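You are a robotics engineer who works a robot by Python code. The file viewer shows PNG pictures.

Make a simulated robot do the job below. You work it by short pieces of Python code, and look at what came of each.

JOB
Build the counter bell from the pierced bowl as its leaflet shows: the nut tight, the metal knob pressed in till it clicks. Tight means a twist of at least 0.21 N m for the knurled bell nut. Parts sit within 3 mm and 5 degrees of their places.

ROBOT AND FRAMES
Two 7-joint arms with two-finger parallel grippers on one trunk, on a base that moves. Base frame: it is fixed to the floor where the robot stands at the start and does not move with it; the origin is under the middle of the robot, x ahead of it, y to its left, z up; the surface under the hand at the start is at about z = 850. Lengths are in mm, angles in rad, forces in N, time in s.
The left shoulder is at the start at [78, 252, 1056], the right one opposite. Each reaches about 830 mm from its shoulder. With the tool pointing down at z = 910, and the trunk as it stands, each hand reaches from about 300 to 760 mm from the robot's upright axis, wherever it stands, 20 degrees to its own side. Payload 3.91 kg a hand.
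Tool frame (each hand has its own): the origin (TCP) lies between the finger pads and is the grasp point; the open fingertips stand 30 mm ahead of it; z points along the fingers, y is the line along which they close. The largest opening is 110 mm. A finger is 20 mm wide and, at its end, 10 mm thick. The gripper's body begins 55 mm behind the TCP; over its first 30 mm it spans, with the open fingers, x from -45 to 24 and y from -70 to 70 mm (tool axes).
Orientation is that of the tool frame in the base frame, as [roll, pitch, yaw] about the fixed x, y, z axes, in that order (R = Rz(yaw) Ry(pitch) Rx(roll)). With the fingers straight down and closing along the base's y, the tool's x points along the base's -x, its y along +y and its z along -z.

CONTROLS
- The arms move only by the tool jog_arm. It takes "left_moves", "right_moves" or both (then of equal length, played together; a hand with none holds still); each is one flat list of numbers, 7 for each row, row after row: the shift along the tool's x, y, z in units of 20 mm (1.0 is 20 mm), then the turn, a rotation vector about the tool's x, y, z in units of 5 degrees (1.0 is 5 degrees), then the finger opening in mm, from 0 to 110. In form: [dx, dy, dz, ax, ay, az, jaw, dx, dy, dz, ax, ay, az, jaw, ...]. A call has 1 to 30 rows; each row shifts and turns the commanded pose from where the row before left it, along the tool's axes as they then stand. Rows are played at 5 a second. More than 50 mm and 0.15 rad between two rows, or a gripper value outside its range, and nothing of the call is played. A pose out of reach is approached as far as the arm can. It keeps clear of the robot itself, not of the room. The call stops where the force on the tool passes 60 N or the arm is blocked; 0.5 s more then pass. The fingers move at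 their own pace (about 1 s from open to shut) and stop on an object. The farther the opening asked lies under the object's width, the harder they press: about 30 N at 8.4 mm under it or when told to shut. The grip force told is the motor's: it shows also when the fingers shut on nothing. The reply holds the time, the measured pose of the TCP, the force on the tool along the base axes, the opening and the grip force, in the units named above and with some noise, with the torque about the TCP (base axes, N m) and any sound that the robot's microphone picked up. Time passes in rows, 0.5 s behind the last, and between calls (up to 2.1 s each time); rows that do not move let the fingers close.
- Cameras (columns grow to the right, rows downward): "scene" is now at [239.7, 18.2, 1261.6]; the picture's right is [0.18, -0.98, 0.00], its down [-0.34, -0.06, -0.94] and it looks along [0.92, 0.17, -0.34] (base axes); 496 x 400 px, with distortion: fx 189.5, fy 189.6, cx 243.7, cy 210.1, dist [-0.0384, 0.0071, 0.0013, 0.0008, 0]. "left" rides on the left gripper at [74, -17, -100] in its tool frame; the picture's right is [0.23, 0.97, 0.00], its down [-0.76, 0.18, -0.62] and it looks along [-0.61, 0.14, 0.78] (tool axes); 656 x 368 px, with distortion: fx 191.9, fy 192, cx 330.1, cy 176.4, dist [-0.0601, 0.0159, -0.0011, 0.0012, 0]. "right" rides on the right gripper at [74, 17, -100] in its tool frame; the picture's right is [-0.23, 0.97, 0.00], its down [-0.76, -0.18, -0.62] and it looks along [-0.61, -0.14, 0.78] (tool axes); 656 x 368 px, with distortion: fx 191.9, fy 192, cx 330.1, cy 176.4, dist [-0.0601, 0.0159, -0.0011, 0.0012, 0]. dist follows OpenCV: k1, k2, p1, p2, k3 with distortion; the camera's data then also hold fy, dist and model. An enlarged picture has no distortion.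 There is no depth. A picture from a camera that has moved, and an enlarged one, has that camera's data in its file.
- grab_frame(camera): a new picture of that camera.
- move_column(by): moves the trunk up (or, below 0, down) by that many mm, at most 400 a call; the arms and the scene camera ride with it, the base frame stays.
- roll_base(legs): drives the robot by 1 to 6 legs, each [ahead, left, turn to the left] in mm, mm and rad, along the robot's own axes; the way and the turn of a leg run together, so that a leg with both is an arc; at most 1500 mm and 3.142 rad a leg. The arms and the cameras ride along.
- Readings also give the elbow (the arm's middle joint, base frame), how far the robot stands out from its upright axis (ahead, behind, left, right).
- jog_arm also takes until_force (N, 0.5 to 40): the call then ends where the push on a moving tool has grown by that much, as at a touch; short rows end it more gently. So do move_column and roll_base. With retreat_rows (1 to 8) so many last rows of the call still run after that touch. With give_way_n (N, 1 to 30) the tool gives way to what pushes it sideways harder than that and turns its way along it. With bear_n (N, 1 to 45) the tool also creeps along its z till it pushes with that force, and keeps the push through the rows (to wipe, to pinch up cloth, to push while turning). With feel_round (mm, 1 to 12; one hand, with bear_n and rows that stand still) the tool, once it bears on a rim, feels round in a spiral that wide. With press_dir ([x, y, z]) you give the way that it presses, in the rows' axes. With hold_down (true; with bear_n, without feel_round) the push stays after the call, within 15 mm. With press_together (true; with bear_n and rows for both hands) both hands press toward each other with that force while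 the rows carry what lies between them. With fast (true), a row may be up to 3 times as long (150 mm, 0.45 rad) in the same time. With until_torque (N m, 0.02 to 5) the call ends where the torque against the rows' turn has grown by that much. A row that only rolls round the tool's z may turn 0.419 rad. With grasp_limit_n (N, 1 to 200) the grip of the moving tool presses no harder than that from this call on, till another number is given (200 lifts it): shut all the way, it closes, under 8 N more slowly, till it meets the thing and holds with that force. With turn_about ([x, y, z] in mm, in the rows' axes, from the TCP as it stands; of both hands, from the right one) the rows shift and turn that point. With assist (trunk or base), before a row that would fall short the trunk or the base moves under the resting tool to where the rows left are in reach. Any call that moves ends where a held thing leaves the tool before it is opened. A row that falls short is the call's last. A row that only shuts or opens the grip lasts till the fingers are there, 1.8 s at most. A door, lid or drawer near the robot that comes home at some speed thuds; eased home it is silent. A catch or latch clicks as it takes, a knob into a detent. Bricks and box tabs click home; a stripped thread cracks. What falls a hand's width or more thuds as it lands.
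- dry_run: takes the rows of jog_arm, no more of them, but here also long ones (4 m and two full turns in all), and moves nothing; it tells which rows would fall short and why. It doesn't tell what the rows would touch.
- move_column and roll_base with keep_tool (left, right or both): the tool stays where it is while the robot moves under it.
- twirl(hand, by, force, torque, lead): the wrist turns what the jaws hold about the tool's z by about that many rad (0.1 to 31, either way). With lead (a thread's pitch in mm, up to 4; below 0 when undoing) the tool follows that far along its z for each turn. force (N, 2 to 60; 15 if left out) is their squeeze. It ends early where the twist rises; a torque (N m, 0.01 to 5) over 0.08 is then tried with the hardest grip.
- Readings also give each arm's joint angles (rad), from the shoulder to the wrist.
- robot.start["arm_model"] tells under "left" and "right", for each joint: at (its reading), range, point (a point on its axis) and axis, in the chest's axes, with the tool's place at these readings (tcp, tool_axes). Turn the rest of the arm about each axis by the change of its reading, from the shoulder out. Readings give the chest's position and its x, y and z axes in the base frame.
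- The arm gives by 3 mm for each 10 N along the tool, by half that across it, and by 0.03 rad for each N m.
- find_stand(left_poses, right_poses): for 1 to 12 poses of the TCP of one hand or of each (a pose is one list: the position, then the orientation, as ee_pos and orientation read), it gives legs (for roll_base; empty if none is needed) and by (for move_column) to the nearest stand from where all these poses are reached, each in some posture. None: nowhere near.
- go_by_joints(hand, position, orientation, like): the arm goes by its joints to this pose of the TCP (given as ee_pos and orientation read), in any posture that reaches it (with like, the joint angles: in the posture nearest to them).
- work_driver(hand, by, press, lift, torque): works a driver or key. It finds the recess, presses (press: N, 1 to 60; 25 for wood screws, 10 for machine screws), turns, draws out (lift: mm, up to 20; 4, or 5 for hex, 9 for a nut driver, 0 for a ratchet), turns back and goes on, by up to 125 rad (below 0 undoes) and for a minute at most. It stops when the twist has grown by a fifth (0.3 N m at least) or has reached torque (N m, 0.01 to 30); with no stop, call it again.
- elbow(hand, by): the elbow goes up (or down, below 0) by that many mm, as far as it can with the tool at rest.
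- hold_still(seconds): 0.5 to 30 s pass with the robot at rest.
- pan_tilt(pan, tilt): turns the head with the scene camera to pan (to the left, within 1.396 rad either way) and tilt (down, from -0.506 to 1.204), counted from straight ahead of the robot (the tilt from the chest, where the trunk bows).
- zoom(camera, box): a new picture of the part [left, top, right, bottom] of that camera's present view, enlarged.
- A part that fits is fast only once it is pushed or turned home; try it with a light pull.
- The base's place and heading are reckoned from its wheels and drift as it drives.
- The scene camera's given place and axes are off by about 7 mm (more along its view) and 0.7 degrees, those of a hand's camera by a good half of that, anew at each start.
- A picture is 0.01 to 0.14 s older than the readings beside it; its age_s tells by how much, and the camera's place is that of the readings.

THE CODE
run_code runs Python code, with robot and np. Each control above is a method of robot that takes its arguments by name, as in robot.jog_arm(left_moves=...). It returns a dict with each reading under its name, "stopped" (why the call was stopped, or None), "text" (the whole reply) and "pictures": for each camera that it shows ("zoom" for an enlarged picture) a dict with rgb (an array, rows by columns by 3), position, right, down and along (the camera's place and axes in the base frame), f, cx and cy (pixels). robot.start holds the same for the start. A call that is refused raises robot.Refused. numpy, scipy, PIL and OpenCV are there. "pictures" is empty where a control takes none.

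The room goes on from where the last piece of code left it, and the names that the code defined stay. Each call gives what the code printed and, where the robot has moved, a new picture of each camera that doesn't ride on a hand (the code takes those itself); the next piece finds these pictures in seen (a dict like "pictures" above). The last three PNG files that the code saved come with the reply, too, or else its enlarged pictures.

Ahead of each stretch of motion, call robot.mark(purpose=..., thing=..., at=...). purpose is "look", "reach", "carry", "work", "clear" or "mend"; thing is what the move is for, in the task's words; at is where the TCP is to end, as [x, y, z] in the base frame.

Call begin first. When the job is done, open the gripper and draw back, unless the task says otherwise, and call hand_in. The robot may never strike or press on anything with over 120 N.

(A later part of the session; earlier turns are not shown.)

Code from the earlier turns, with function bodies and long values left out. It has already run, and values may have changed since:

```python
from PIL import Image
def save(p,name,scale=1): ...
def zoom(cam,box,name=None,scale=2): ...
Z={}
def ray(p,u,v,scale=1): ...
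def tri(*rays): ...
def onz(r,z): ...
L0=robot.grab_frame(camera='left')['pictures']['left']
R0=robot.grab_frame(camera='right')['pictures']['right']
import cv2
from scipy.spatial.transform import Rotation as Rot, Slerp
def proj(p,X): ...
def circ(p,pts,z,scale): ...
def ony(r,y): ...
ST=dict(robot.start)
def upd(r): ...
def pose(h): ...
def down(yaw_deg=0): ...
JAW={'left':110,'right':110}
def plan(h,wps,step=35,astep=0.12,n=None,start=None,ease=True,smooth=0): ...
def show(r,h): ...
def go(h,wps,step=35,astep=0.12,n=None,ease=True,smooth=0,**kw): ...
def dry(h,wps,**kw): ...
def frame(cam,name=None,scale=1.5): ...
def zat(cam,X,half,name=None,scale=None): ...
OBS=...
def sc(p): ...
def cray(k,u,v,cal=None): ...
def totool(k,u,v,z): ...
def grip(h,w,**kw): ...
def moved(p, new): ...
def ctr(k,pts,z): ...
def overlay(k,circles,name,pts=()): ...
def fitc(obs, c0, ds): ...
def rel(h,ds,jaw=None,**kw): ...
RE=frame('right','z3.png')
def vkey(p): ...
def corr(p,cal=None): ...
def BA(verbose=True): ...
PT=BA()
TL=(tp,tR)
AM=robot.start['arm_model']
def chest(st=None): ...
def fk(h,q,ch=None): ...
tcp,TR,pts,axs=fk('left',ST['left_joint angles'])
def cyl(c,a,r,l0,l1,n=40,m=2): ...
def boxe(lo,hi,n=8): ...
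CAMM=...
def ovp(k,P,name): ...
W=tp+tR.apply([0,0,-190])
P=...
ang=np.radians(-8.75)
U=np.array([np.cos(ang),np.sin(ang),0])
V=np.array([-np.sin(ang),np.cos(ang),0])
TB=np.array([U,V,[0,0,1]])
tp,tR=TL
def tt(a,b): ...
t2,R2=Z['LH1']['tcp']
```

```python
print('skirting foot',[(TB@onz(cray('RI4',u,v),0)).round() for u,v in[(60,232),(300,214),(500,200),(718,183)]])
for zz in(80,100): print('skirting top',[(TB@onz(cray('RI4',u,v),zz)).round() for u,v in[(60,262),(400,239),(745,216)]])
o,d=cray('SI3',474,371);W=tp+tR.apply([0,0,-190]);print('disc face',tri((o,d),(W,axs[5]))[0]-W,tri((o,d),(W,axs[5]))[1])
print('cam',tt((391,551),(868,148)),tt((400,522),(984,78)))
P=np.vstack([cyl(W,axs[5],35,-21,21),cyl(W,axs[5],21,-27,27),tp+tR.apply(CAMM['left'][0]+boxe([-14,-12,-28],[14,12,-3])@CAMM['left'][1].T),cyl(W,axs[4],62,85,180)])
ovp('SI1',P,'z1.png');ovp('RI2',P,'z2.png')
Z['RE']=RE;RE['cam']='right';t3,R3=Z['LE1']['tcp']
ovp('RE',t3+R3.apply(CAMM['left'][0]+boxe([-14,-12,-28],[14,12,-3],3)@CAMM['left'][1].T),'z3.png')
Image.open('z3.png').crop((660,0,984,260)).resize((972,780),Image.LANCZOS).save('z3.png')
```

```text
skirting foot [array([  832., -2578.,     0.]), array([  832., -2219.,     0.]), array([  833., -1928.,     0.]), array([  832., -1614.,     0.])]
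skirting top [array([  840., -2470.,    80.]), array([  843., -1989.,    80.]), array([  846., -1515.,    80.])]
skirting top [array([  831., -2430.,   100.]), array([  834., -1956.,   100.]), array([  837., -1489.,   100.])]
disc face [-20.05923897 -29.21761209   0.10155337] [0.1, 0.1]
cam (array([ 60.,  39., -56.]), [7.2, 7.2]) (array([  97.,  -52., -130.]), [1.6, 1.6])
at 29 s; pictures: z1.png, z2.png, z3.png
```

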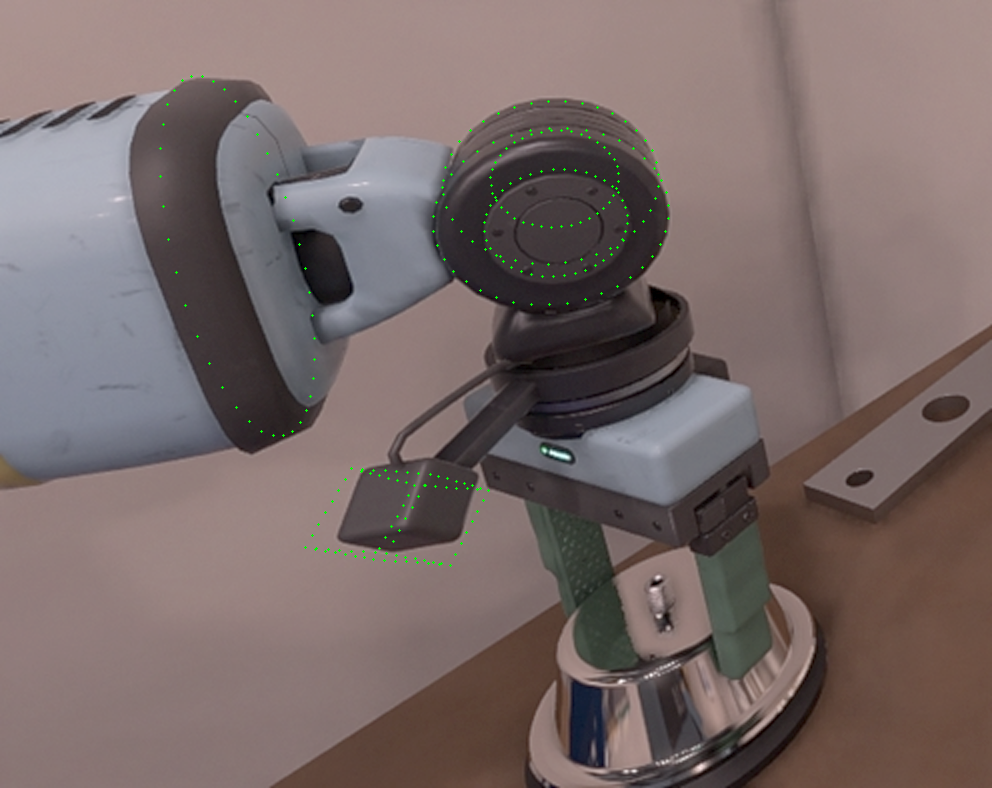

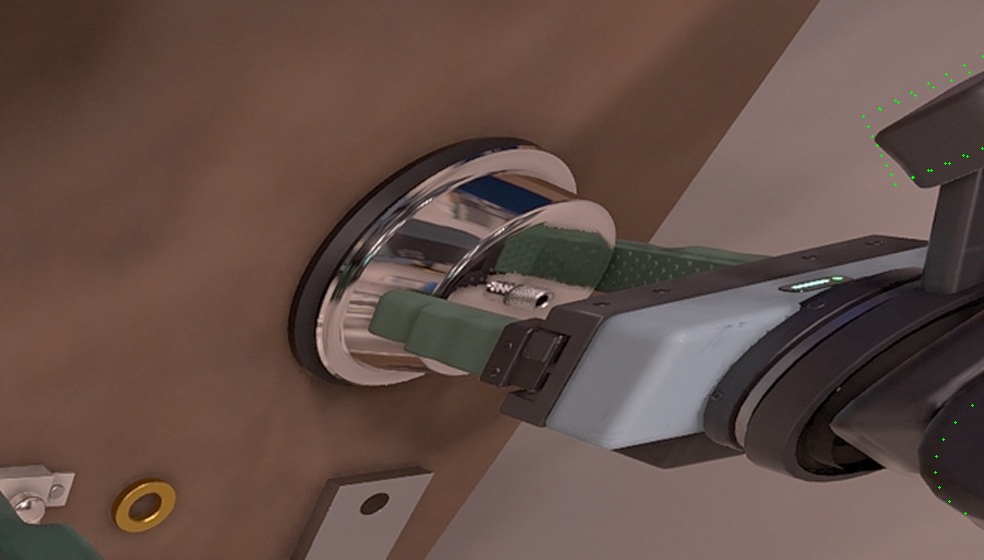

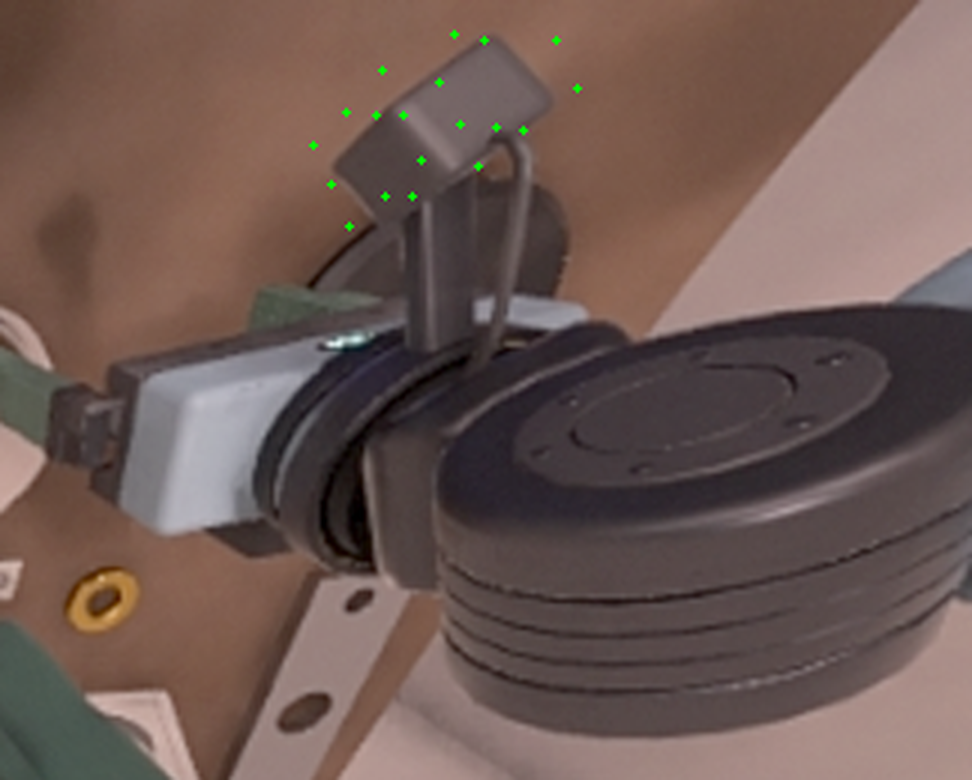

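```python
from scipy.optimize import minimize
# all in table axes (u,v,z)
def sdbox(P,lo,hi):
    lo=np.array(lo,float);hi=np.array(hi,float);q=np.abs(P-(lo+hi)/2)-(hi-lo)/2
    return np.linalg.norm(np.maximum(q,0),axis=-1)+np.minimum(q.max(-1),0)
def sdcyl(P,c,a,r,l0,l1):
    w=P-c;l=w@a;rr=np.linalg.norm(w-np.outer(l,a),axis=1)
    q=np.stack([rr-r,np.abs(l-(l0+l1)/2)-(l1-l0)/2],1)
    return np.linalg.norm(np.maximum(q,0),axis=1)+np.minimum(q.max(1),0)
def leafpts(u0,u1,v0,sg):
    s=np.linspace(0,1,61);out=[]
    for dv,st in[(0,1),(6,1),(14,2),(24,2),(36,3),(50,3),(70,4),(100,4),(140,5)]:
        for th in(0,4.5):
            ss=s[::st];out.append(np.stack([u0+(u1-u0)*ss+th*.866,0*ss+v0+sg*dv,854+260*ss-th*.5],1))
    return np.vstack(out)
OB=np.vstack([leafpts(603.5,752.6,16.5,1),leafpts(581.3,731.3,-71.5,-1),[[539+a,13.4+b,977] for a in(-9,9) for b in(-9,9)],[[539+a,-36.7+b,977] for a in(-10,10) for b in(-10,10)]])
WALL=845
def clear(p,R,fdir,jaw=40,h='left',parts=False):
    Q=(OB-p)@R;z=R[:,2];W=p-190*z;a6=np.cross(fdir,z);a6/=np.linalg.norm(a6)
    cp,cM=CAMM[h];sg=-1 if h=='left' else 1
    b0=np.array([28,sg*6,-128.]);b1=np.array([75,sg*17,-118.]);bl=np.linalg.norm(b1-b0)
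    d={'fingers':sdbox(Q,[-14,-jaw/2-15,-58],[14,jaw/2+15,30]).min(),
       'body':sdbox(Q,[-24,-56,-106],[24,56,-55]).min(),
       'bulge':sdbox(Q,[-45,-20,-97],[-24,20,-55]).min(),
       'flange':sdcyl(Q,np.zeros(3),np.array([0,0,-1.]),37,106,145).min(),
       'cam':sdbox((Q-cp)@cM,[-14,-13,-28],[14,13,0]).min(),
       'bracket':sdcyl(Q,b0,(b1-b0)/bl,10,0,bl).min(),
       'disc':sdcyl(OB,W,a6,35,-31,31).min(),
       'fork':sdcyl(OB,W,fdir,33,30,90).min(),
       'forearm':sdcyl(OB,W,fdir,68,83,300).min()}
    C=np.array([[x,y,zz] for x,ys,zs in[(-45,20,(-55,-97)),(-24,56,(-55,-106)),(24,56,(-55,-106)),(-11,jaw/2+10,(30,)),(11,jaw/2+10,(30,))] for y in(-ys,ys) for zz in zs])
    d['wall']=WALL-max((p+C@R.T)[:,0].max(),W[0]+45)
    return {k:round(float(v),1) for k,v in d.items()} if parts else np.array(list(d.values()))
D0=np.diag([-1.,1,-1])
def RT(yaw,beta,gam): # yaw about own axis, beta: tip away from robot, gam: tip to the left
    return (Rot.from_euler('y',-beta,degrees=True)*Rot.from_euler('x',gam,degrees=True)*Rot.from_euler('z',yaw,degrees=True)).as_matrix()@D0
def fd(az,el): az,el=np.radians([az,el]);return np.array([-np.cos(az)*np.cos(el),np.sin(az)*np.cos(el),np.sin(el)])
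def smin(d,k=1.0): return -np.log(np.exp(-(d-d.min())*k).sum())/k+d.min()
NUT=np.array([727.5,-31.4,856.])
for az in(-20,-10,0,10,20,30,40,50):
  for el in(0,25):
    def f(x):
        R=RT(*x);return -smin(clear(NUT-26*R[:,2],R,fd(az,el)))+0.1*(x[1]**2+x[2]**2)
    s=minimize(f,[-12,0,0.5],method='Nelder-Mead',options=dict(initial_simplex=[[-12,0,0],[-5,0,0],[-12,2,0],[-12,0,-2]]))
    R=RT(*s.x);print(az,el,s.x.round(1),clear(NUT-26*R[:,2],R,fd(az,el),parts=True))
```

```text
-20 0 [-17.4   2.8  -1. ] {'fingers': 55.1, 'body': 16.1, 'bulge': 69.1, 'flange': 9.6, 'cam': 32.9, 'bracket': 32.4, 'disc': 3.6, 'fork': 4.2, 'forearm': 19.4, 'wall': 72.6}
-20 25 [-11.9   0.5  -1.2] {'fingers': 55.3, 'body': 22.7, 'bulge': 71.0, 'flange': 10.8, 'cam': 27.6, 'bracket': 32.5, 'disc': 3.6, 'fork': 4.6, 'forearm': 41.5, 'wall': 70.0}
-10 0 [-15.1   1.   -1.1] {'fingers': 56.2, 'body': 20.5, 'bulge': 71.4, 'flange': 10.7, 'cam': 31.2, 'bracket': 33.2, 'disc': 8.0, 'fork': 8.0, 'forearm': 21.2, 'wall': 70.2}
-10 25 [-10.3   0.4  -1.1] {'fingers': 54.4, 'body': 21.8, 'bulge': 70.5, 'flange': 11.2, 'cam': 25.1, 'bracket': 30.4, 'disc': 7.9, 'fork': 10.6, 'forearm': 53.4, 'wall': 70.3}
0 0 [-13.7  -0.4  -1. ] {'fingers': 57.2, 'body': 23.9, 'bulge': 73.5, 'flange': 12.3, 'cam': 29.3, 'bracket': 33.8, 'disc': 12.6, 'fork': 12.2, 'forearm': 25.3, 'wall': 68.2}
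0 25 [-12.6  -1.   -1. ] {'fingers': 57.3, 'body': 25.6, 'bulge': 74.1, 'flange': 12.9, 'cam': 27.8, 'bracket': 32.6, 'disc': 12.4, 'fork': 14.1, 'forearm': 57.2, 'wall': 67.2}
10 0 [-8.9 -0.5 -0.7] {'fingers': 54.9, 'body': 22.7, 'bulge': 72.1, 'flange': 13.2, 'cam': 22.2, 'bracket': 27.7, 'disc': 11.1, 'fork': 17.1, 'forearm': 27.0, 'wall': 68.8}
10 25 [-9.  -0.6 -0.7] {'fingers': 54.9, 'body': 22.8, 'bulge': 72.2, 'flange': 13.2, 'cam': 22.2, 'bracket': 27.8, 'disc': 11.2, 'fork': 21.1, 'forearm': 65.9, 'wall': 68.7}
20 0 [-8.4 -0.8 -0.3] {'fingers': 54.9, 'body': 22.8, 'bulge': 72.7, 'flange': 14.5, 'cam': 20.5, 'bracket': 26.1, 'disc': 8.3, 'fork': 10.7, 'forearm': 26.5, 'wall': 68.3}
20 25 [-8.9 -0.4 -0.5] {'fingers': 54.7, 'body': 22.4, 'bulge': 72.0, 'flange': 13.6, 'cam': 21.7, 'bracket': 27.1, 'disc': 8.2, 'fork': 18.7, 'forearm': 57.4, 'wall': 69.1}
30 0 [-9.1 -0.1 -0.3] {'fingers': 54.4, 'body': 22.0, 'bulge': 71.7, 'flange': 13.8, 'cam': 21.6, 'bracket': 26.9, 'disc': 5.0, 'fork': 6.4, 'forearm': 18.3, 'wall': 69.7}
30 25 [-9.  -0.2 -0.3] {'fingers': 54.5, 'body': 22.1, 'bulge': 71.8, 'flange': 13.9, 'cam': 21.5, 'bracket': 26.8, 'disc': 5.0, 'fork': 12.6, 'forearm': 43.5, 'wall': 69.5}
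40 0 [-13.   -0.   -0.1] {'fingers': 56.4, 'body': 24.2, 'bulge': 73.3, 'flange': 14.1, 'cam': 26.4, 'bracket': 30.8, 'disc': 1.8, 'fork': 1.6, 'forearm': 6.4, 'wall': 69.1}
40 25 [-9.  -0.2 -0.1] {'fingers': 54.4, 'body': 22.0, 'bulge': 71.8, 'flange': 14.2, 'cam': 21.2, 'bracket': 26.4, 'disc': 2.1, 'fork': 6.4, 'forearm': 28.8, 'wall': 69.6}
50 0 [-14.7   2.4  -0.9] {'fingers': 54.4, 'body': 18.5, 'bulge': 68.9, 'flange': 10.2, 'cam': 30.3, 'bracket': 34.2, 'disc': -0.7, 'fork': 0.2, 'forearm': -0.3, 'wall': 72.3}
50 25 [-13.   -0.6  -0. ] {'fingers': 57.0, 'body': 25.3, 'bulge': 74.4, 'flange': 15.0, 'cam': 26.1, 'bracket': 30.5, 'disc': 0.5, 'fork': 0.5, 'forearm': 13.2, 'wall': 67.9}
at 29 s; pictures: none, as the robot has not moved
```

```python
def jac(h,q,ch):
    tcp,TR,pts,axs=fk(h,q,ch)
    return tcp,TR,np.vstack([np.cross(axs,tcp-pts).T/1000,axs.T]),pts,axs
def ik(h,q,p,R,ch,it=30,lim=True):
    q=np.array(q,float);rg=np.array(AM[h]['range'])
    for _ in range(it):
        tcp,TR,J,pts,axs=jac(h,q,ch)
        e=np.r_[(p-tcp)/1000,Rot.from_matrix(R@TR.T).as_rotvec()]
        if np.linalg.norm(e)<1e-4: break
        dq=J.T@np.linalg.solve(J@J.T+1e-5*np.eye(6),e)
        q+=dq*min(1,0.2/np.abs(dq).max())
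        if lim: q=np.clip(q,rg[:,0]+.02,rg[:,1]-.02)
    return q,np.linalg.norm(e)
def simline(h,q,wps,ch,n=12):
    for p,R in wps:
        p0,R0_,_,_=fk(h,q,ch);sl=Slerp([0,1],Rot.from_matrix([R0_,R]))
        for t in np.linspace(0,1,n+1)[1:]: q,e=ik(h,q,p0+(np.array(p)-p0)*t,sl(t).as_matrix(),ch)
    return q,e
ch=chest()
H=[([354,319,1204],[0.513,2.309,0.702,1.815,2.47,-1.833,0.67]),([361,122,950],[-0.351,2.546,1.194,2.286,1.995,-1.251,1.524]),([360,124,886],[-0.571,2.532,1.201,2.325,1.761,-1.251,1.616]),([470,408,974],[-0.408,1.925,1.173,1.843,1.799,-1.679,0.595]),([467,408,900],[-0.496,1.89,1.068,1.902,1.709,-1.499,0.606]),([468,409,965],[-0.374,1.918,1.107,1.859,1.801,-1.635,0.592]),([426,240,934],[-0.459,2.201,1.157,2.162,1.848,-1.435,1.145]),([464,182,909],[-0.553,2.426,1.157,2.009,1.831,-1.34,1.201]),([468,409,994],[-0.335,1.939,1.131,1.822,1.843,-1.7,0.592])]
for (p0,q0),(p1,q1) in zip(H,H[1:]):
    q,e=simline('left',q0,[(fk('left',q1,ch)[0],D0)],ch);print((q-q1).round(2),(fk('left',q,ch)[2][3]-fk('left',q1,ch)[2][3]).round())
B0=np.array([-2.8,0,0])
def chest_at(th,du,dv):
    Rz=Rot.from_euler('z',th,degrees=True)
    return B0+Rz.apply(ch[0]-B0)+U*du+V*dv,Rz*ch[1]
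def azel(h,q,c):
    f=TB@fk(h,q,c)[3][4]*(1 if h=='left' else -1)
    pts=fk(h,q,c)[2];f=TB@(pts[4]-pts[5]);f/=np.linalg.norm(f)
    return np.degrees([np.arctan2(f[1],-f[0]),np.arcsin(f[2])]).round()
Rf=TB.T@RT(-12,0,-.7);pf=TB.T@(NUT+[0,-.3,26]);Re=TB.T@RT(-12,5,0);pe=TB.T@np.array([790,-28,1075])
for th in(-30,-40,-50,-60):
  for dv in(0,-100,-200,-300):
    c=chest_at(th,0,dv)
    q1,e1=simline('left',ST['left_joint angles'],[(pe,Re)],c);q2,e2=simline('left',q1,[(pf,Rf)],c)
    print(th,dv,'sh',(TB@fk('left',q2,c)[2][1]).round(),'entry',round(e1,3),azel('left',q1,c),q1.round(2),'| final',round(e2,3),azel('left',q2,c),q2.round(2))
```

```text
[ 0.04 -0.   -0.04 -0.    0.02  0.03 -0.02] [-7.  1.  9.]
[ 0.04  0.01 -0.04  0.    0.01  0.03  0.  ] [-2. -4. 10.]
[ 0.02  0.   -0.03 -0.    0.01  0.01 -0.  ] [-1. -0.  2.]
[-0.03 -0.    0.04 -0.   -0.01 -0.01  0.  ] [ 1.  0. -3.]
[-0.02 -0.    0.02 -0.   -0.   -0.01  0.  ] [ 1. -0. -2.]
[ 0.01  0.   -0.02 -0.    0.01  0.01 -0.01] [-1. -0.  2.]
[-0.01 -0.    0.01 -0.   -0.   -0.   -0.01] [ 0.  1. -2.]
[-0.   -0.    0.01  0.   -0.01  0.   -0.  ] [-0.  0. -1.]
-30 0 sh [ 165.  206. 1056.] entry 0.47 [ 11. -17.] [-0.69  2.55  1.55  0.43  1.61 -1.79  0.4 ] | final 0.212 [40. -1.] [-0.97  2.55  1.57  0.92  1.6  -1.58  0.67]
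-30 -100 sh [ 165.  106. 1056.] entry 0.315 [ 15. -17.] [-0.65  2.55  1.49  0.5   1.64 -1.8   0.27] | final 0.0 [46.  1.] [-0.92  2.49  1.47  1.09  1.66 -1.54  0.59]
-30 -200 sh [ 165.    6. 1056.] entry 0.125 [  6. -16.] [-0.61  2.55  1.28  0.35  1.78 -1.78  0.03] | final 0.0 [38.  6.] [-0.79  2.28  1.24  1.19  1.77 -1.46  0.46]
-30 -300 sh [ 165.  -94. 1056.] entry 0.052 [-12. -17.] [-0.63  2.55  1.17  0.05  1.82 -1.81 -0.3 ] | final 1.288 [-10.   7.] [-1.13  2.55  1.33  0.05  1.78 -1.99 -1.58]
-40 0 sh [ 198.  174. 1056.] entry 0.201 [ 24. -17.] [-0.63  2.55  1.4   0.49  1.69 -1.79  0.38] | final 0.0 [55.  3.] [-0.87  2.41  1.39  1.17  1.7  -1.51  0.76]
-40 -100 sh [ 198.   74. 1056.] entry 0.0 [ 31. -14.] [-0.49  2.47  1.15  0.72  1.85 -1.74  0.33] | final 0.0 [50.  9.] [-0.67  2.19  1.08  1.34  1.82 -1.4   0.66]
-40 -200 sh [ 198.  -26. 1056.] entry 0.0 [ 25. -15.] [-0.42  2.27  1.13  0.81  1.78 -1.76  0.22] | final 0.0 [41.  7.] [-0.6   1.97  1.05  1.39  1.76 -1.45  0.51]
-40 -300 sh [ 198. -126. 1056.] entry 0.0 [ 13. -18.] [-0.37  2.15  1.12  0.72  1.7  -1.79  0.01] | final 0.0 [29.  3.] [-0.54  1.8   1.03  1.34  1.7  -1.5   0.3 ]
-50 0 sh [ 225.  136. 1056.] entry 0.0 [ 42. -14.] [-0.44  2.37  1.13  0.84  1.82 -1.75  0.51] | final 0.0 [59.  9.] [-0.64  2.12  1.06  1.4   1.8  -1.41  0.82]
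-50 -100 sh [ 225.   36. 1056.] entry 0.0 [ 38. -17.] [-0.33  2.13  1.12  1.    1.73 -1.79  0.44] | final 0.0 [52.  5.] [-0.54  1.86  1.03  1.51  1.71 -1.47  0.7 ]
-50 -200 sh [ 225.  -64. 1056.] entry 0.0 [ 29. -22.] [-0.24  1.95  1.13  1.02  1.61 -1.87  0.28] | final 0.0 [42. -1.] [-0.43  1.63  1.01  1.53  1.61 -1.57  0.52]
-50 -300 sh [ 225. -164. 1056.] entry 0.0 [ 15. -26.] [-0.17  1.84  1.17  0.9   1.45 -1.93  0.04] | final 0.0 [28. -7.] [-0.31  1.45  1.03  1.44  1.49 -1.69  0.28]
-60 0 sh [ 245.   94. 1056.] entry 0.0 [ 47. -19.] [-0.28  2.04  1.12  1.07  1.68 -1.84  0.59] | final 0.0 [61.  4.] [-0.5   1.78  1.01  1.56  1.68 -1.5   0.85]
-60 -100 sh [ 245.   -6. 1056.] entry 0.0 [ 40. -26.] [-0.16  1.82  1.16  1.16  1.53 -1.95  0.47] | final 0.0 [52. -5.] [-0.35  1.51  1.    1.63  1.55 -1.65  0.69]
-60 -200 sh [ 245. -106. 1056.] entry 0.059 [ 28. -32.] [ 0.18  1.69  0.96  1.13  1.37 -1.99  0.25] | final 0.0 [ 37. -20.] [ 0.01  1.23  0.95  1.6   1.29 -1.92  0.43]
-60 -300 sh [ 245. -206. 1056.] entry 0.188 [  7. -39.] [-0.55  1.61  1.99  0.96  0.98 -1.99 -0.1 ] | final 0.0 [24. -9.] [-0.74  1.19  1.49  1.48  1.47 -1.72  0.21]
at 29 s; pictures: none, as the robot has not moved
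```

```python
def margin(h,q): rg=np.array(AM[h]['range']);return min((q-rg[:,0]).min(),(rg[:,1]-q).min())
def selfmotion(h,q,p,R,c,ds=0.12,N=40):
    q,e=ik(h,q,p,R,c,it=60,lim=False)
    if e>1e-3: return []
    out=[q]
    for sg in(1,-1):
        qq=q.copy();prev=None;l=[]
        for i in range(N):
            n=np.linalg.svd(jac(h,qq,c)[2])[2][-1]
            if prev is None: n=n*sg*np.sign(n[0]+1e-9)
            elif n@prev<0: n=-n
            prev=n;qq,e=ik(h,qq+ds*n,p,R,c,lim=False);l.append(qq)
        out=out+l if sg==1 else l[::-1]+out
    return out
import time;t0=time.time()
for h,ths,dvs in(('left',(-40,-50,-60,-70),(0,-100,-200)),('right',(25,35,45,55,65),(0,100,200))):
  for th in ths:
    for dv in dvs:
        c=chest_at(th,0,dv)
        q2,e2=simline(h,ST[h+'_joint angles'],[(pf,Rf)],c,n=8)
        L=[q for q in selfmotion(h,q2,pf,Rf,c,N=22) if margin(h,q)>0.08]
        if not L: print(h,th,dv,'none');continue
        q=min(L,key=lambda q:abs(azel(h,q,c)[0]-(8 if h=='left' else 0)))
        q1,e1=simline(h,q,[(pe,Re)],c,n=6)
        print(h,th,dv,'final',azel(h,q,c),q.round(2),(TB@fk(h,q,c)[2][3]).round(),'| entry',round(e1,3),azel(h,q1,c),round(margin(h,q1),2))
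print(time.time()-t0)
```

```text
left -40 0 final [53. 12.] [-0.69  2.47  1.02  1.17  1.95 -1.35  0.72] [ 524.  196. 1126.] | entry 0.207 [ 25. -17.] 0.02
left -40 -100 final [38. 29.] [-0.33  2.47  0.34  1.34  2.36 -1.07  0.45] [ 495.  127. 1200.] | entry 0.024 [26. -6.] 0.02
left -40 -200 final [21. 35.] [-0.16  2.46 -0.04  1.39  2.59 -0.95  0.15] [ 474.   52. 1228.] | entry 0.004 [12.  1.] 0.02
left -50 0 final [44. 32.] [-0.25  2.48  0.18  1.4   2.45 -1.    0.55] [ 518.  144. 1217.] | entry 0.007 [33. -1.] 0.02
left -50 -100 final [30. 39.] [-0.06  2.45 -0.16  1.51  2.6  -0.89  0.3 ] [ 497.   83. 1244.] | entry 0.0 [20.  6.] 0.02
left -50 -200 final [16. 40.] [ 0.08  2.39 -0.42  1.53  2.67 -0.86  0.05] [ 482.   25. 1251.] | entry 0.0 [8. 7.] 0.08
left -60 0 final [35. 41.] [-0.01  2.46 -0.26  1.56  2.64 -0.85  0.4 ] [ 515.  103. 1253.] | entry 0.0 [26.  8.] 0.02
left -60 -100 final [ 50. -16.] [ 0.49  1.36  0.35  1.63  1.38 -1.83  0.67] [515. 181. 995.] | entry 0.0 [ 37. -11.] 0.31
left -60 -200 final [ 37. -19.] [-0.06  1.25  0.99  1.6   1.32 -1.89  0.44] [476. 124. 980.] | entry 0.073 [ 28. -32.] 0.02
left -70 0 final [ 57. -20.] [ 0.35  1.28  0.57  1.66  1.31 -1.92  0.79] [545. 199. 972.] | entry 0.0 [ 47. -21.] 0.13
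left -70 -100 final [ 46. -20.] [-0.24  1.17  1.17  1.69  1.33 -1.9   0.6 ] [504. 161. 976.] | entry 0.217 [ 36. -40.] 0.02
left -70 -200 final [ 32. -17.] [-0.52  1.04  1.45  1.62  1.35 -1.87  0.36] [463. 105. 987.] | entry 0.205 [ 21. -40.] 0.02
right 25 0 final [-49.  18.] [ 2.67  0.83 -2.42  1.33 -1.12  1.26 -2.07] [ 515. -237. 1156.] | entry 0.0 [-32.  -8.] 0.22
right 25 100 final [-44. -18.] [ 1.58  1.08 -0.69  1.42 -1.9   1.9  -2.17] [ 495. -212.  984.] | entry 0.007 [-30. -29.] 0.02
right 25 200 final [-32. -19.] [ 1.32  1.22 -0.39  1.41 -1.91  1.9  -2.37] [ 463. -162.  984.] | entry 0.014 [-19. -29.] 0.02
right 35 0 final [-54. -18.] [ 1.48  1.17 -0.62  1.51 -1.85  1.89 -1.99] [ 531. -252.  986.] | entry 0.01 [-42. -28.] 0.02
right 35 100 final [-44. -20.] [ 0.96  1.28 -0.04  1.56 -1.88  1.92 -2.17] [ 496. -211.  977.] | entry 0.031 [-34. -30.] 0.02
right 35 200 final [-18.  34.] [ 0.39  2.17 -0.58  1.5  -0.79  0.99 -2.61] [ 466.  -92. 1224.] | entry 0.0 [-8.  3.] 0.21
right 45 0 final [-48.  26.] [ 0.43  2.04 -0.32  1.63 -1.09  1.13 -2.09] [ 519. -222. 1193.] | entry 0.0 [-34.   0.] 0.34
right 45 100 final [-20.  41.] [ 0.42  2.3  -0.78  1.63 -0.62  0.85 -2.57] [ 490.  -97. 1257.] | entry 0.0 [-12.   9.] 0.16
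right 45 200 final [-1. 41.] [ 0.52  2.29 -1.06  1.54 -0.46  0.85 -2.9 ] [ 479.  -21. 1255.] | entry 0.0 [3. 8.] 0.02
right 55 0 final [-25.  44.] [ 0.47  2.34 -0.89  1.69 -0.56  0.8  -2.49] [ 505. -116. 1268.] | entry 0.0 [-17.  12.] 0.11
right 55 100 final [-1. 47.] [ 0.49  2.38 -1.19  1.65 -0.28  0.76 -2.91] [ 496.  -24. 1276.] | entry 0.0 [ 2. 13.] 0.04
right 55 200 final [-1. 38.] [ 0.93  2.29 -1.45  1.52 -0.6   0.9  -2.9 ] [ 470.  -18. 1242.] | entry 0.001 [3. 5.] 0.02
right 65 0 final [-5. 48.] [ 0.53  2.4  -1.29  1.7  -0.24  0.73 -2.83] [ 502.  -44. 1282.] | entry 0.0 [-3. 15.] 0.03
right 65 100 final [ 0. 44.] [ 0.83  2.37 -1.56  1.61 -0.4   0.8  -2.92] [ 488.  -18. 1267.] | entry 0.0 [ 3. 11.] 0.02
right 65 200 final [-0. 32.] [ 1.31  2.39 -1.76  1.43 -0.75  1.01 -2.92] [ 456.  -11. 1218.] | entry 0.007 [ 3. -3.] 0.02
1.3933355808258057
at 29 s; pictures: none, as the robot has not moved
```

```python
robot.mark(purpose='clear',thing='pierced bowl',at=[462,400,1080])
tp,tR=pose('left')
rows=[]
for d,j in zip([[0,0,0],[0,0,0],[0,0,8],[0,0,22],[-1,-2,35],[-2,-2,38],[-1,-2,32],[-1,-1,18]],[96,100,100,100,100,80,60,44]):
    rows+=[float(x) for x in tR.inv().apply(d)/20]+[0,0,0,j]
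r=upd(robot.jog_arm(left_moves=rows));JAW['left']=44;show(r,'left')
Z['SJ1']=zat('scene',[468,408,895],50,'z2.png')
Z['LJ1']=zat('left',[468,408,912],70,'z3.png')
robot.mark(purpose='look',thing='room for the base, on the way to the bell nut',at=[462,400,1080])
r=upd(robot.pan_tilt(pan=0.0,tilt=1.2));print(r['head pan, tilt'],r['stopped'])
SJ=frame('scene','z1.png',2);SJ['cam']='scene';print({k:v for k,v in SJ.items() if k!='rgb'})
```

```text
t 31.6 stopped: None
left [460.5, 401.0, 1081.7] [-3.138, 0.0, -3.137] F [0.3, 0.1, 1.0] T [0.02, 0.02, 0.01] w 43.7 g 0.1 q [-0.188, 2.021, 1.18, 1.716, 1.962, -1.864, 0.592] elbow [200.1, 540.2, 1171.3]
  > left joints allow a turn about the tool's z of: [3.665, -2.443]
[0.33, 0.321] None
{'position': array([ 236.3,   32.7, 1264.1]), 'right': array([ 0.3234, -0.9463,  0.    ]), 'down': array([-0.2984, -0.102 , -0.949 ]), 'along': array([ 0.898 ,  0.3069, -0.3154]), 'f': 189.5, 'cx': 243.7, 'cy': 210.1, 'fy': 189.6, 'dist': array([-0.0384,  0.0071,  0.0013,  0.0008,  0.    ]), 'model': 'radial', 'age_s': 0.027, 'cam': 'scene'}
at 33 s; pictures: scene, z2.png, z3.png, z1.png
```

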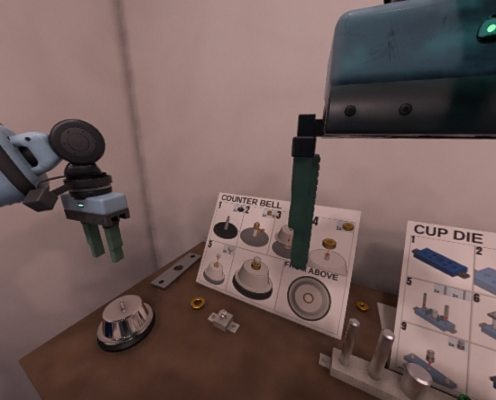

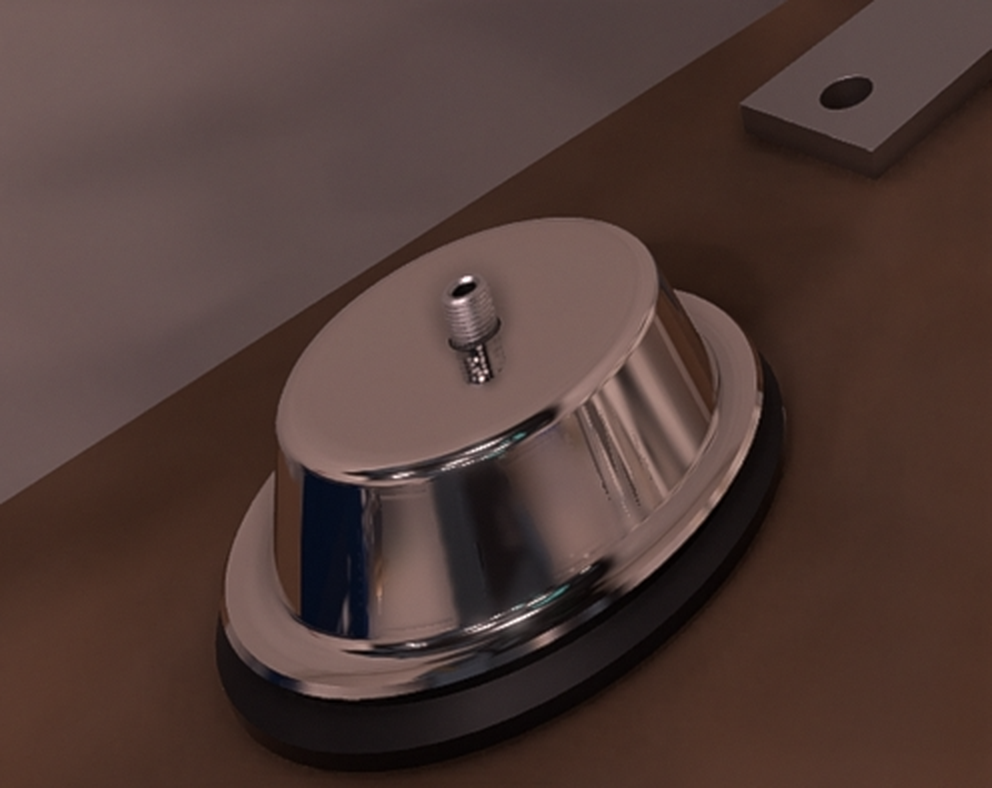

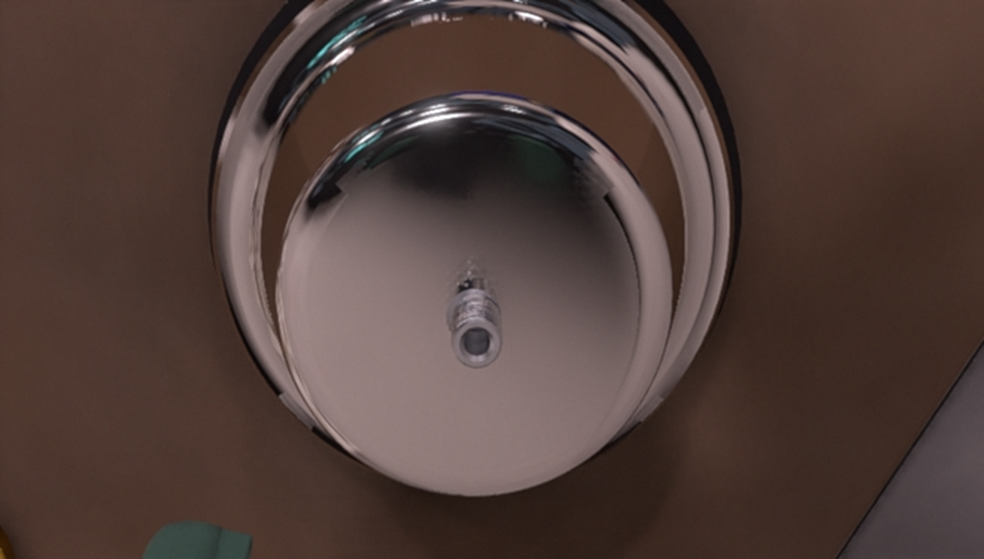

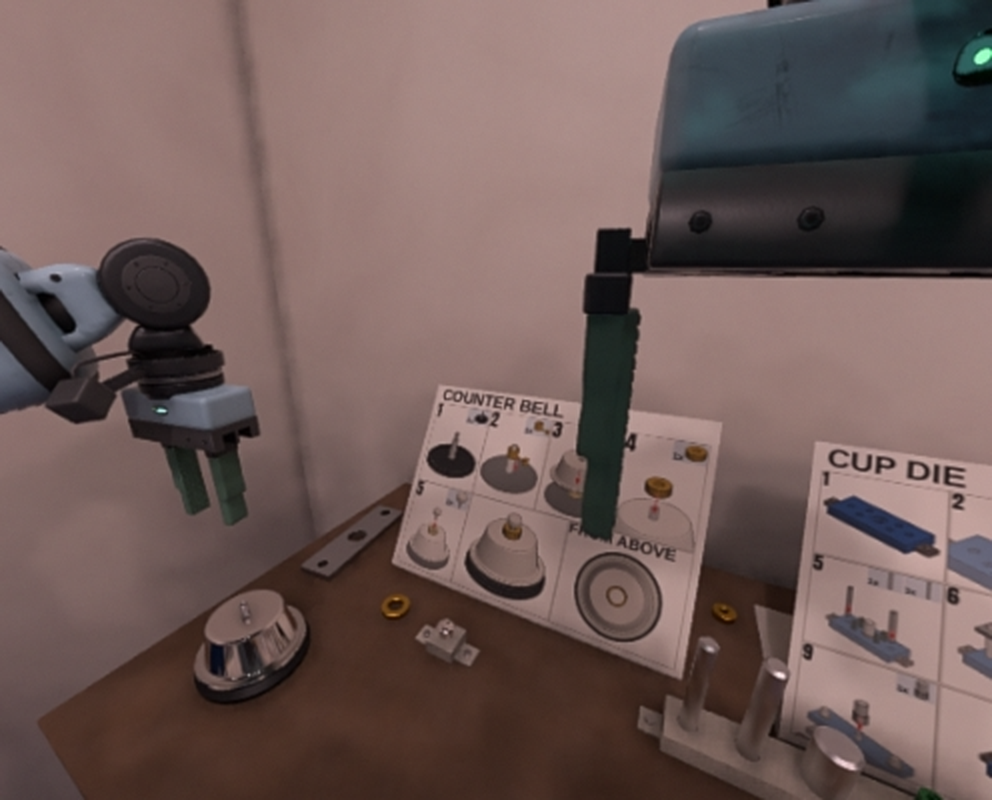

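```python
print(r['text'][-200:])
for P_,y in(([390,-190,1130],50),([400,-150,1100],50)):
    q,e=simline('right',ST['right_joint angles'],[(P_,down(y).as_matrix())],ch);print(q.round(2),e,fk('right',q,ch)[2][3].round())
    dry('right',[(P_,down(y))])
def plist(p,R): return [float(x) for x in np.r_[p,Rot.from_matrix(R).as_euler('xyz')]]
print(robot.find_stand(left_poses=[plist(pf,Rf),plist(pe,Re)])['text'])
print(robot.find_stand(right_poses=[plist(pf,Rf),plist(pe,Re)])['text'])
```

```text
stands out: [512.0, 313.0, 612.0, 366.0]
chest position: [61.7, 0.8, 1066.8]
chest axes: [[0.8418, 0.0, -0.5398], [0.0, 1.0, 0.0], [0.5398, 0.0, 0.8418]]
head pan, tilt: [0.33, 0.321]
cut short: leg 1
[ 2.59  0.74 -1.26  1.94 -0.99  1.99 -2.64] 0.0001784640274627455 [ 313. -454. 1181.]
10 rows: right hand would fall short: row 1, 2, 3, 4, 5, 6, 7, 8, 9, 10 (row 1: the arm would meet the robot's body; short by 8.0 mm and 0.035 rad; another posture of the arm reaches the last pose; with assist the robot looks for a place from which the rows are in reach)
[ 2.44  0.62 -1.17  1.95 -1.09  1.99 -2.53] 8.214458228870001e-05 [ 349. -422. 1153.]
10 rows: every row is in reach
legs: [[150.0, -225.0, 0.0], [0.0, 0.0, -0.262]]
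by: 100.0
legs: [[150.0, 150.0, 0.0], [0.0, 0.0, 0.262]]
by: 100.0
at 33 s; pictures: scene
```

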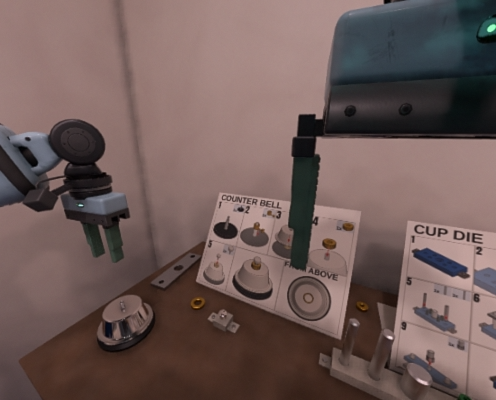

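```python
robot.mark(purpose='clear',thing='right hand away from the head and from the way to the bell nut',at=[400,-150,1100])
r=go('right',[([400,-150,1100],down(50))])
robot.mark(purpose='look',thing='room for the base, on the way to the bell nut',at=[462,400,1080])
r=upd(robot.pan_tilt(pan=0.0,tilt=1.2));print(r['head pan, tilt'],r['stopped'],r['text'][-60:])
SJ=frame('scene','z1.png',2);SJ['cam']='scene';print({k:v for k,v in SJ.items() if k!='rgb'})
RJ=frame('right','z2.png');RJ['cam']='right'
```

```text
t 35.0 stopped: None
right [398.8, -151.6, 1098.9] [-3.137, 0.001, -2.266] F [0.6, 1.1, -0.8] T [-0.04, -0.03, 0.02] w 110.2 g 0.1 q [2.525, 0.644, -1.274, 1.95, -1.063, 1.922, -2.573] elbow [336.3, -428.9, 1170.1]
  > right joints allow a turn about the tool's z of: [5.76, -0.349]
[0.0, 1.199] None 0, 0.0], [0.5393, 0.0, 0.8421]]
head pan, tilt: [0.0, 1.199]
{'position': array([ 199.4,   -0. , 1189.5]), 'right': array([ 7.e-04, -1.e+00,  0.e+00]), 'down': array([-9.318e-01, -6.000e-04, -3.630e-01]), 'along': array([ 3.630e-01,  2.000e-04, -9.318e-01]), 'f': 189.5, 'cx': 243.7, 'cy': 210.1, 'fy': 189.6, 'dist': array([-0.0384,  0.0071,  0.0013,  0.0008,  0.    ]), 'model': 'radial', 'age_s': 0.037, 'cam': 'scene'}
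at 37 s; pictures: scene, z1.png, z2.png
```

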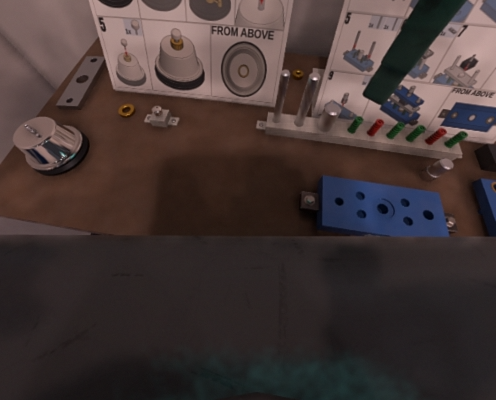

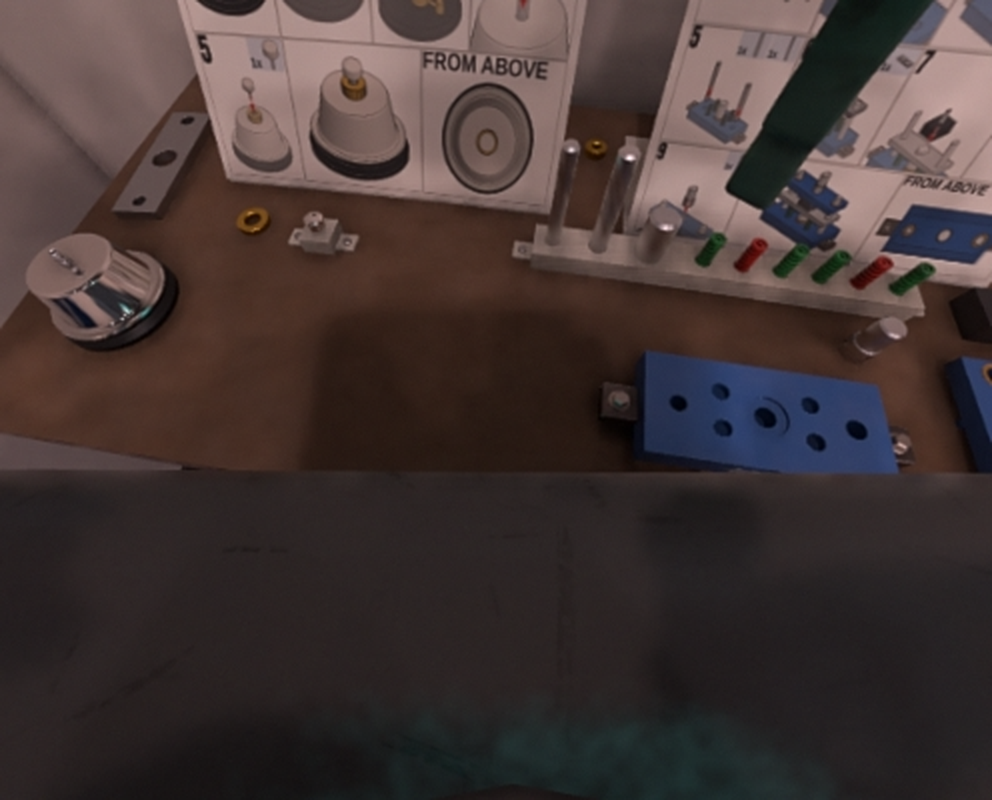

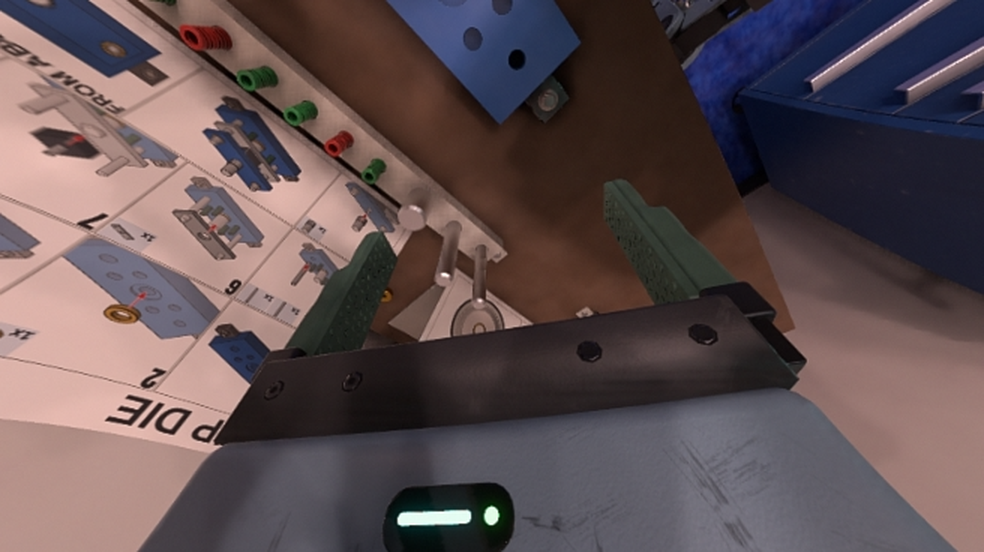

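```python
for k,b,n in(('RJ1',[400,0,560,90],'z1.png'),('RJ2',[225,140,375,240],'z2.png'),('RJ3',[440,0,656,200],'z3.png')):
    Z[k]=zoom('right',b,n,1.5);Z[k]['cam']='right';Z[k]['tcp']=pose('right')
print(RJ['position'],ST['stands out'])
Z['SJ2']=zat('scene',PT['nut'],45);Z['SJ3']=zat('scene',PT['post'],45)
```

```text
[ 338.5 -197.7 1199.4] [512.0, 313.0, 612.0, 500.0]
at 37 s; pictures: z1.png, z2.png, z3.png
```

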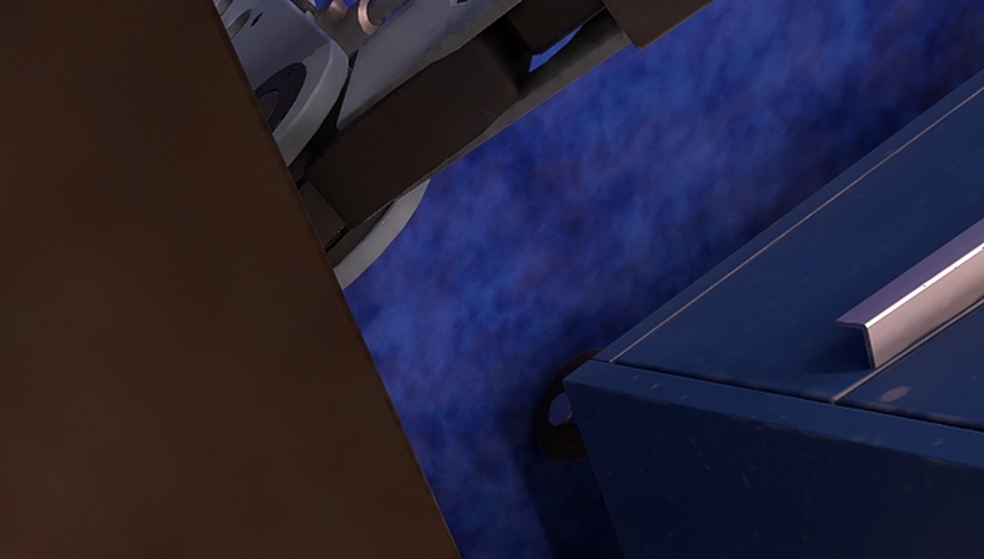

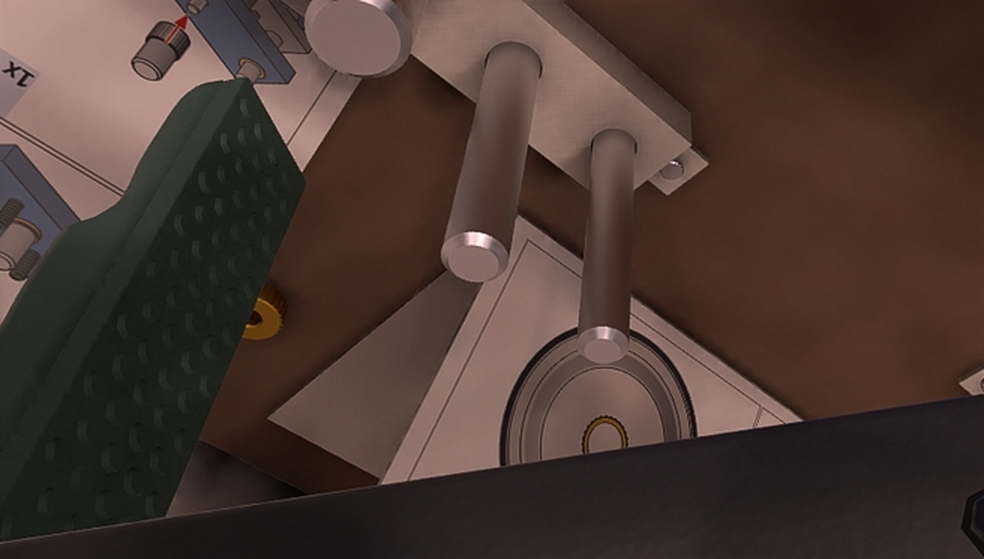

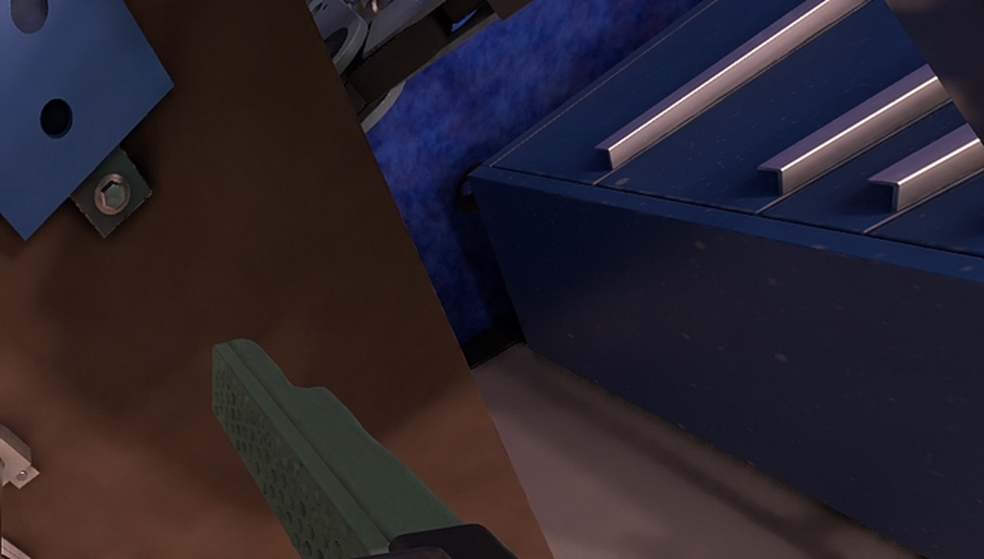

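```python
print('cab caster',(TB@onz(cray('RJ1',540,425),0)).round(),'cab corner',(TB@onz(cray('RJ1',565,378),120)).round(),(TB@onz(cray('RJ3',527,345),120)).round())
for zz in(0,100,200,300): print(zz,'base edge',[onz(cray('RJ1',u,v),zz).round() for u,v in[(430,180),(630,48),(343,290),(335,250),(640,48),(710,2)]])
print('bell foot corner',(TB@onz(cray('RJ2',267,418),852)).round())
OBS['pin1']+=[('RJ2',604,349)];OBS['pin2']+=[('RJ2',474,263)];OBS['bellBR']+=[('RJ2',519,217)];OBS['nut']+=[('RJ2',251,318)]
save(Z['SJ2'],'z1.png',2);save(Z['SJ3'],'z2.png',2)
Z['RJ4']=zat('right',PT['dieTL'],70,'z3.png')
```

```text
cab caster [-148.  617.    0.] cab corner [-122.  518.  120.] [-115.  959.  120.]
0 base edge [array([-83., 371.,   0.]), array([-221.,  418.,    0.]), array([  2., 384.,   0.]), array([ -9., 351.,   0.]), array([-226.,  424.,    0.]), array([-271.,  440.,    0.])]
100 base edge [array([-48., 323., 100.]), array([-175.,  367.,  100.]), array([ 30., 335., 100.]), array([ 20., 305., 100.]), array([-179.,  373.,  100.]), array([-220.,  387.,  100.])]
200 base edge [array([-13., 276., 200.]), array([-128.,  315.,  200.]), array([ 58., 287., 200.]), array([ 49., 260., 200.]), array([-132.,  321.,  200.]), array([-169.,  334.,  200.])]
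300 base edge [array([ 22., 229., 300.]), array([-81., 264., 300.]), array([ 86., 238., 300.]), array([ 78., 214., 300.]), array([-85., 269., 300.]), array([-118.,  280.,  300.])]
bell foot corner [798.  15. 852.]
at 37 s; pictures: z1.png, z2.png, z3.png
```

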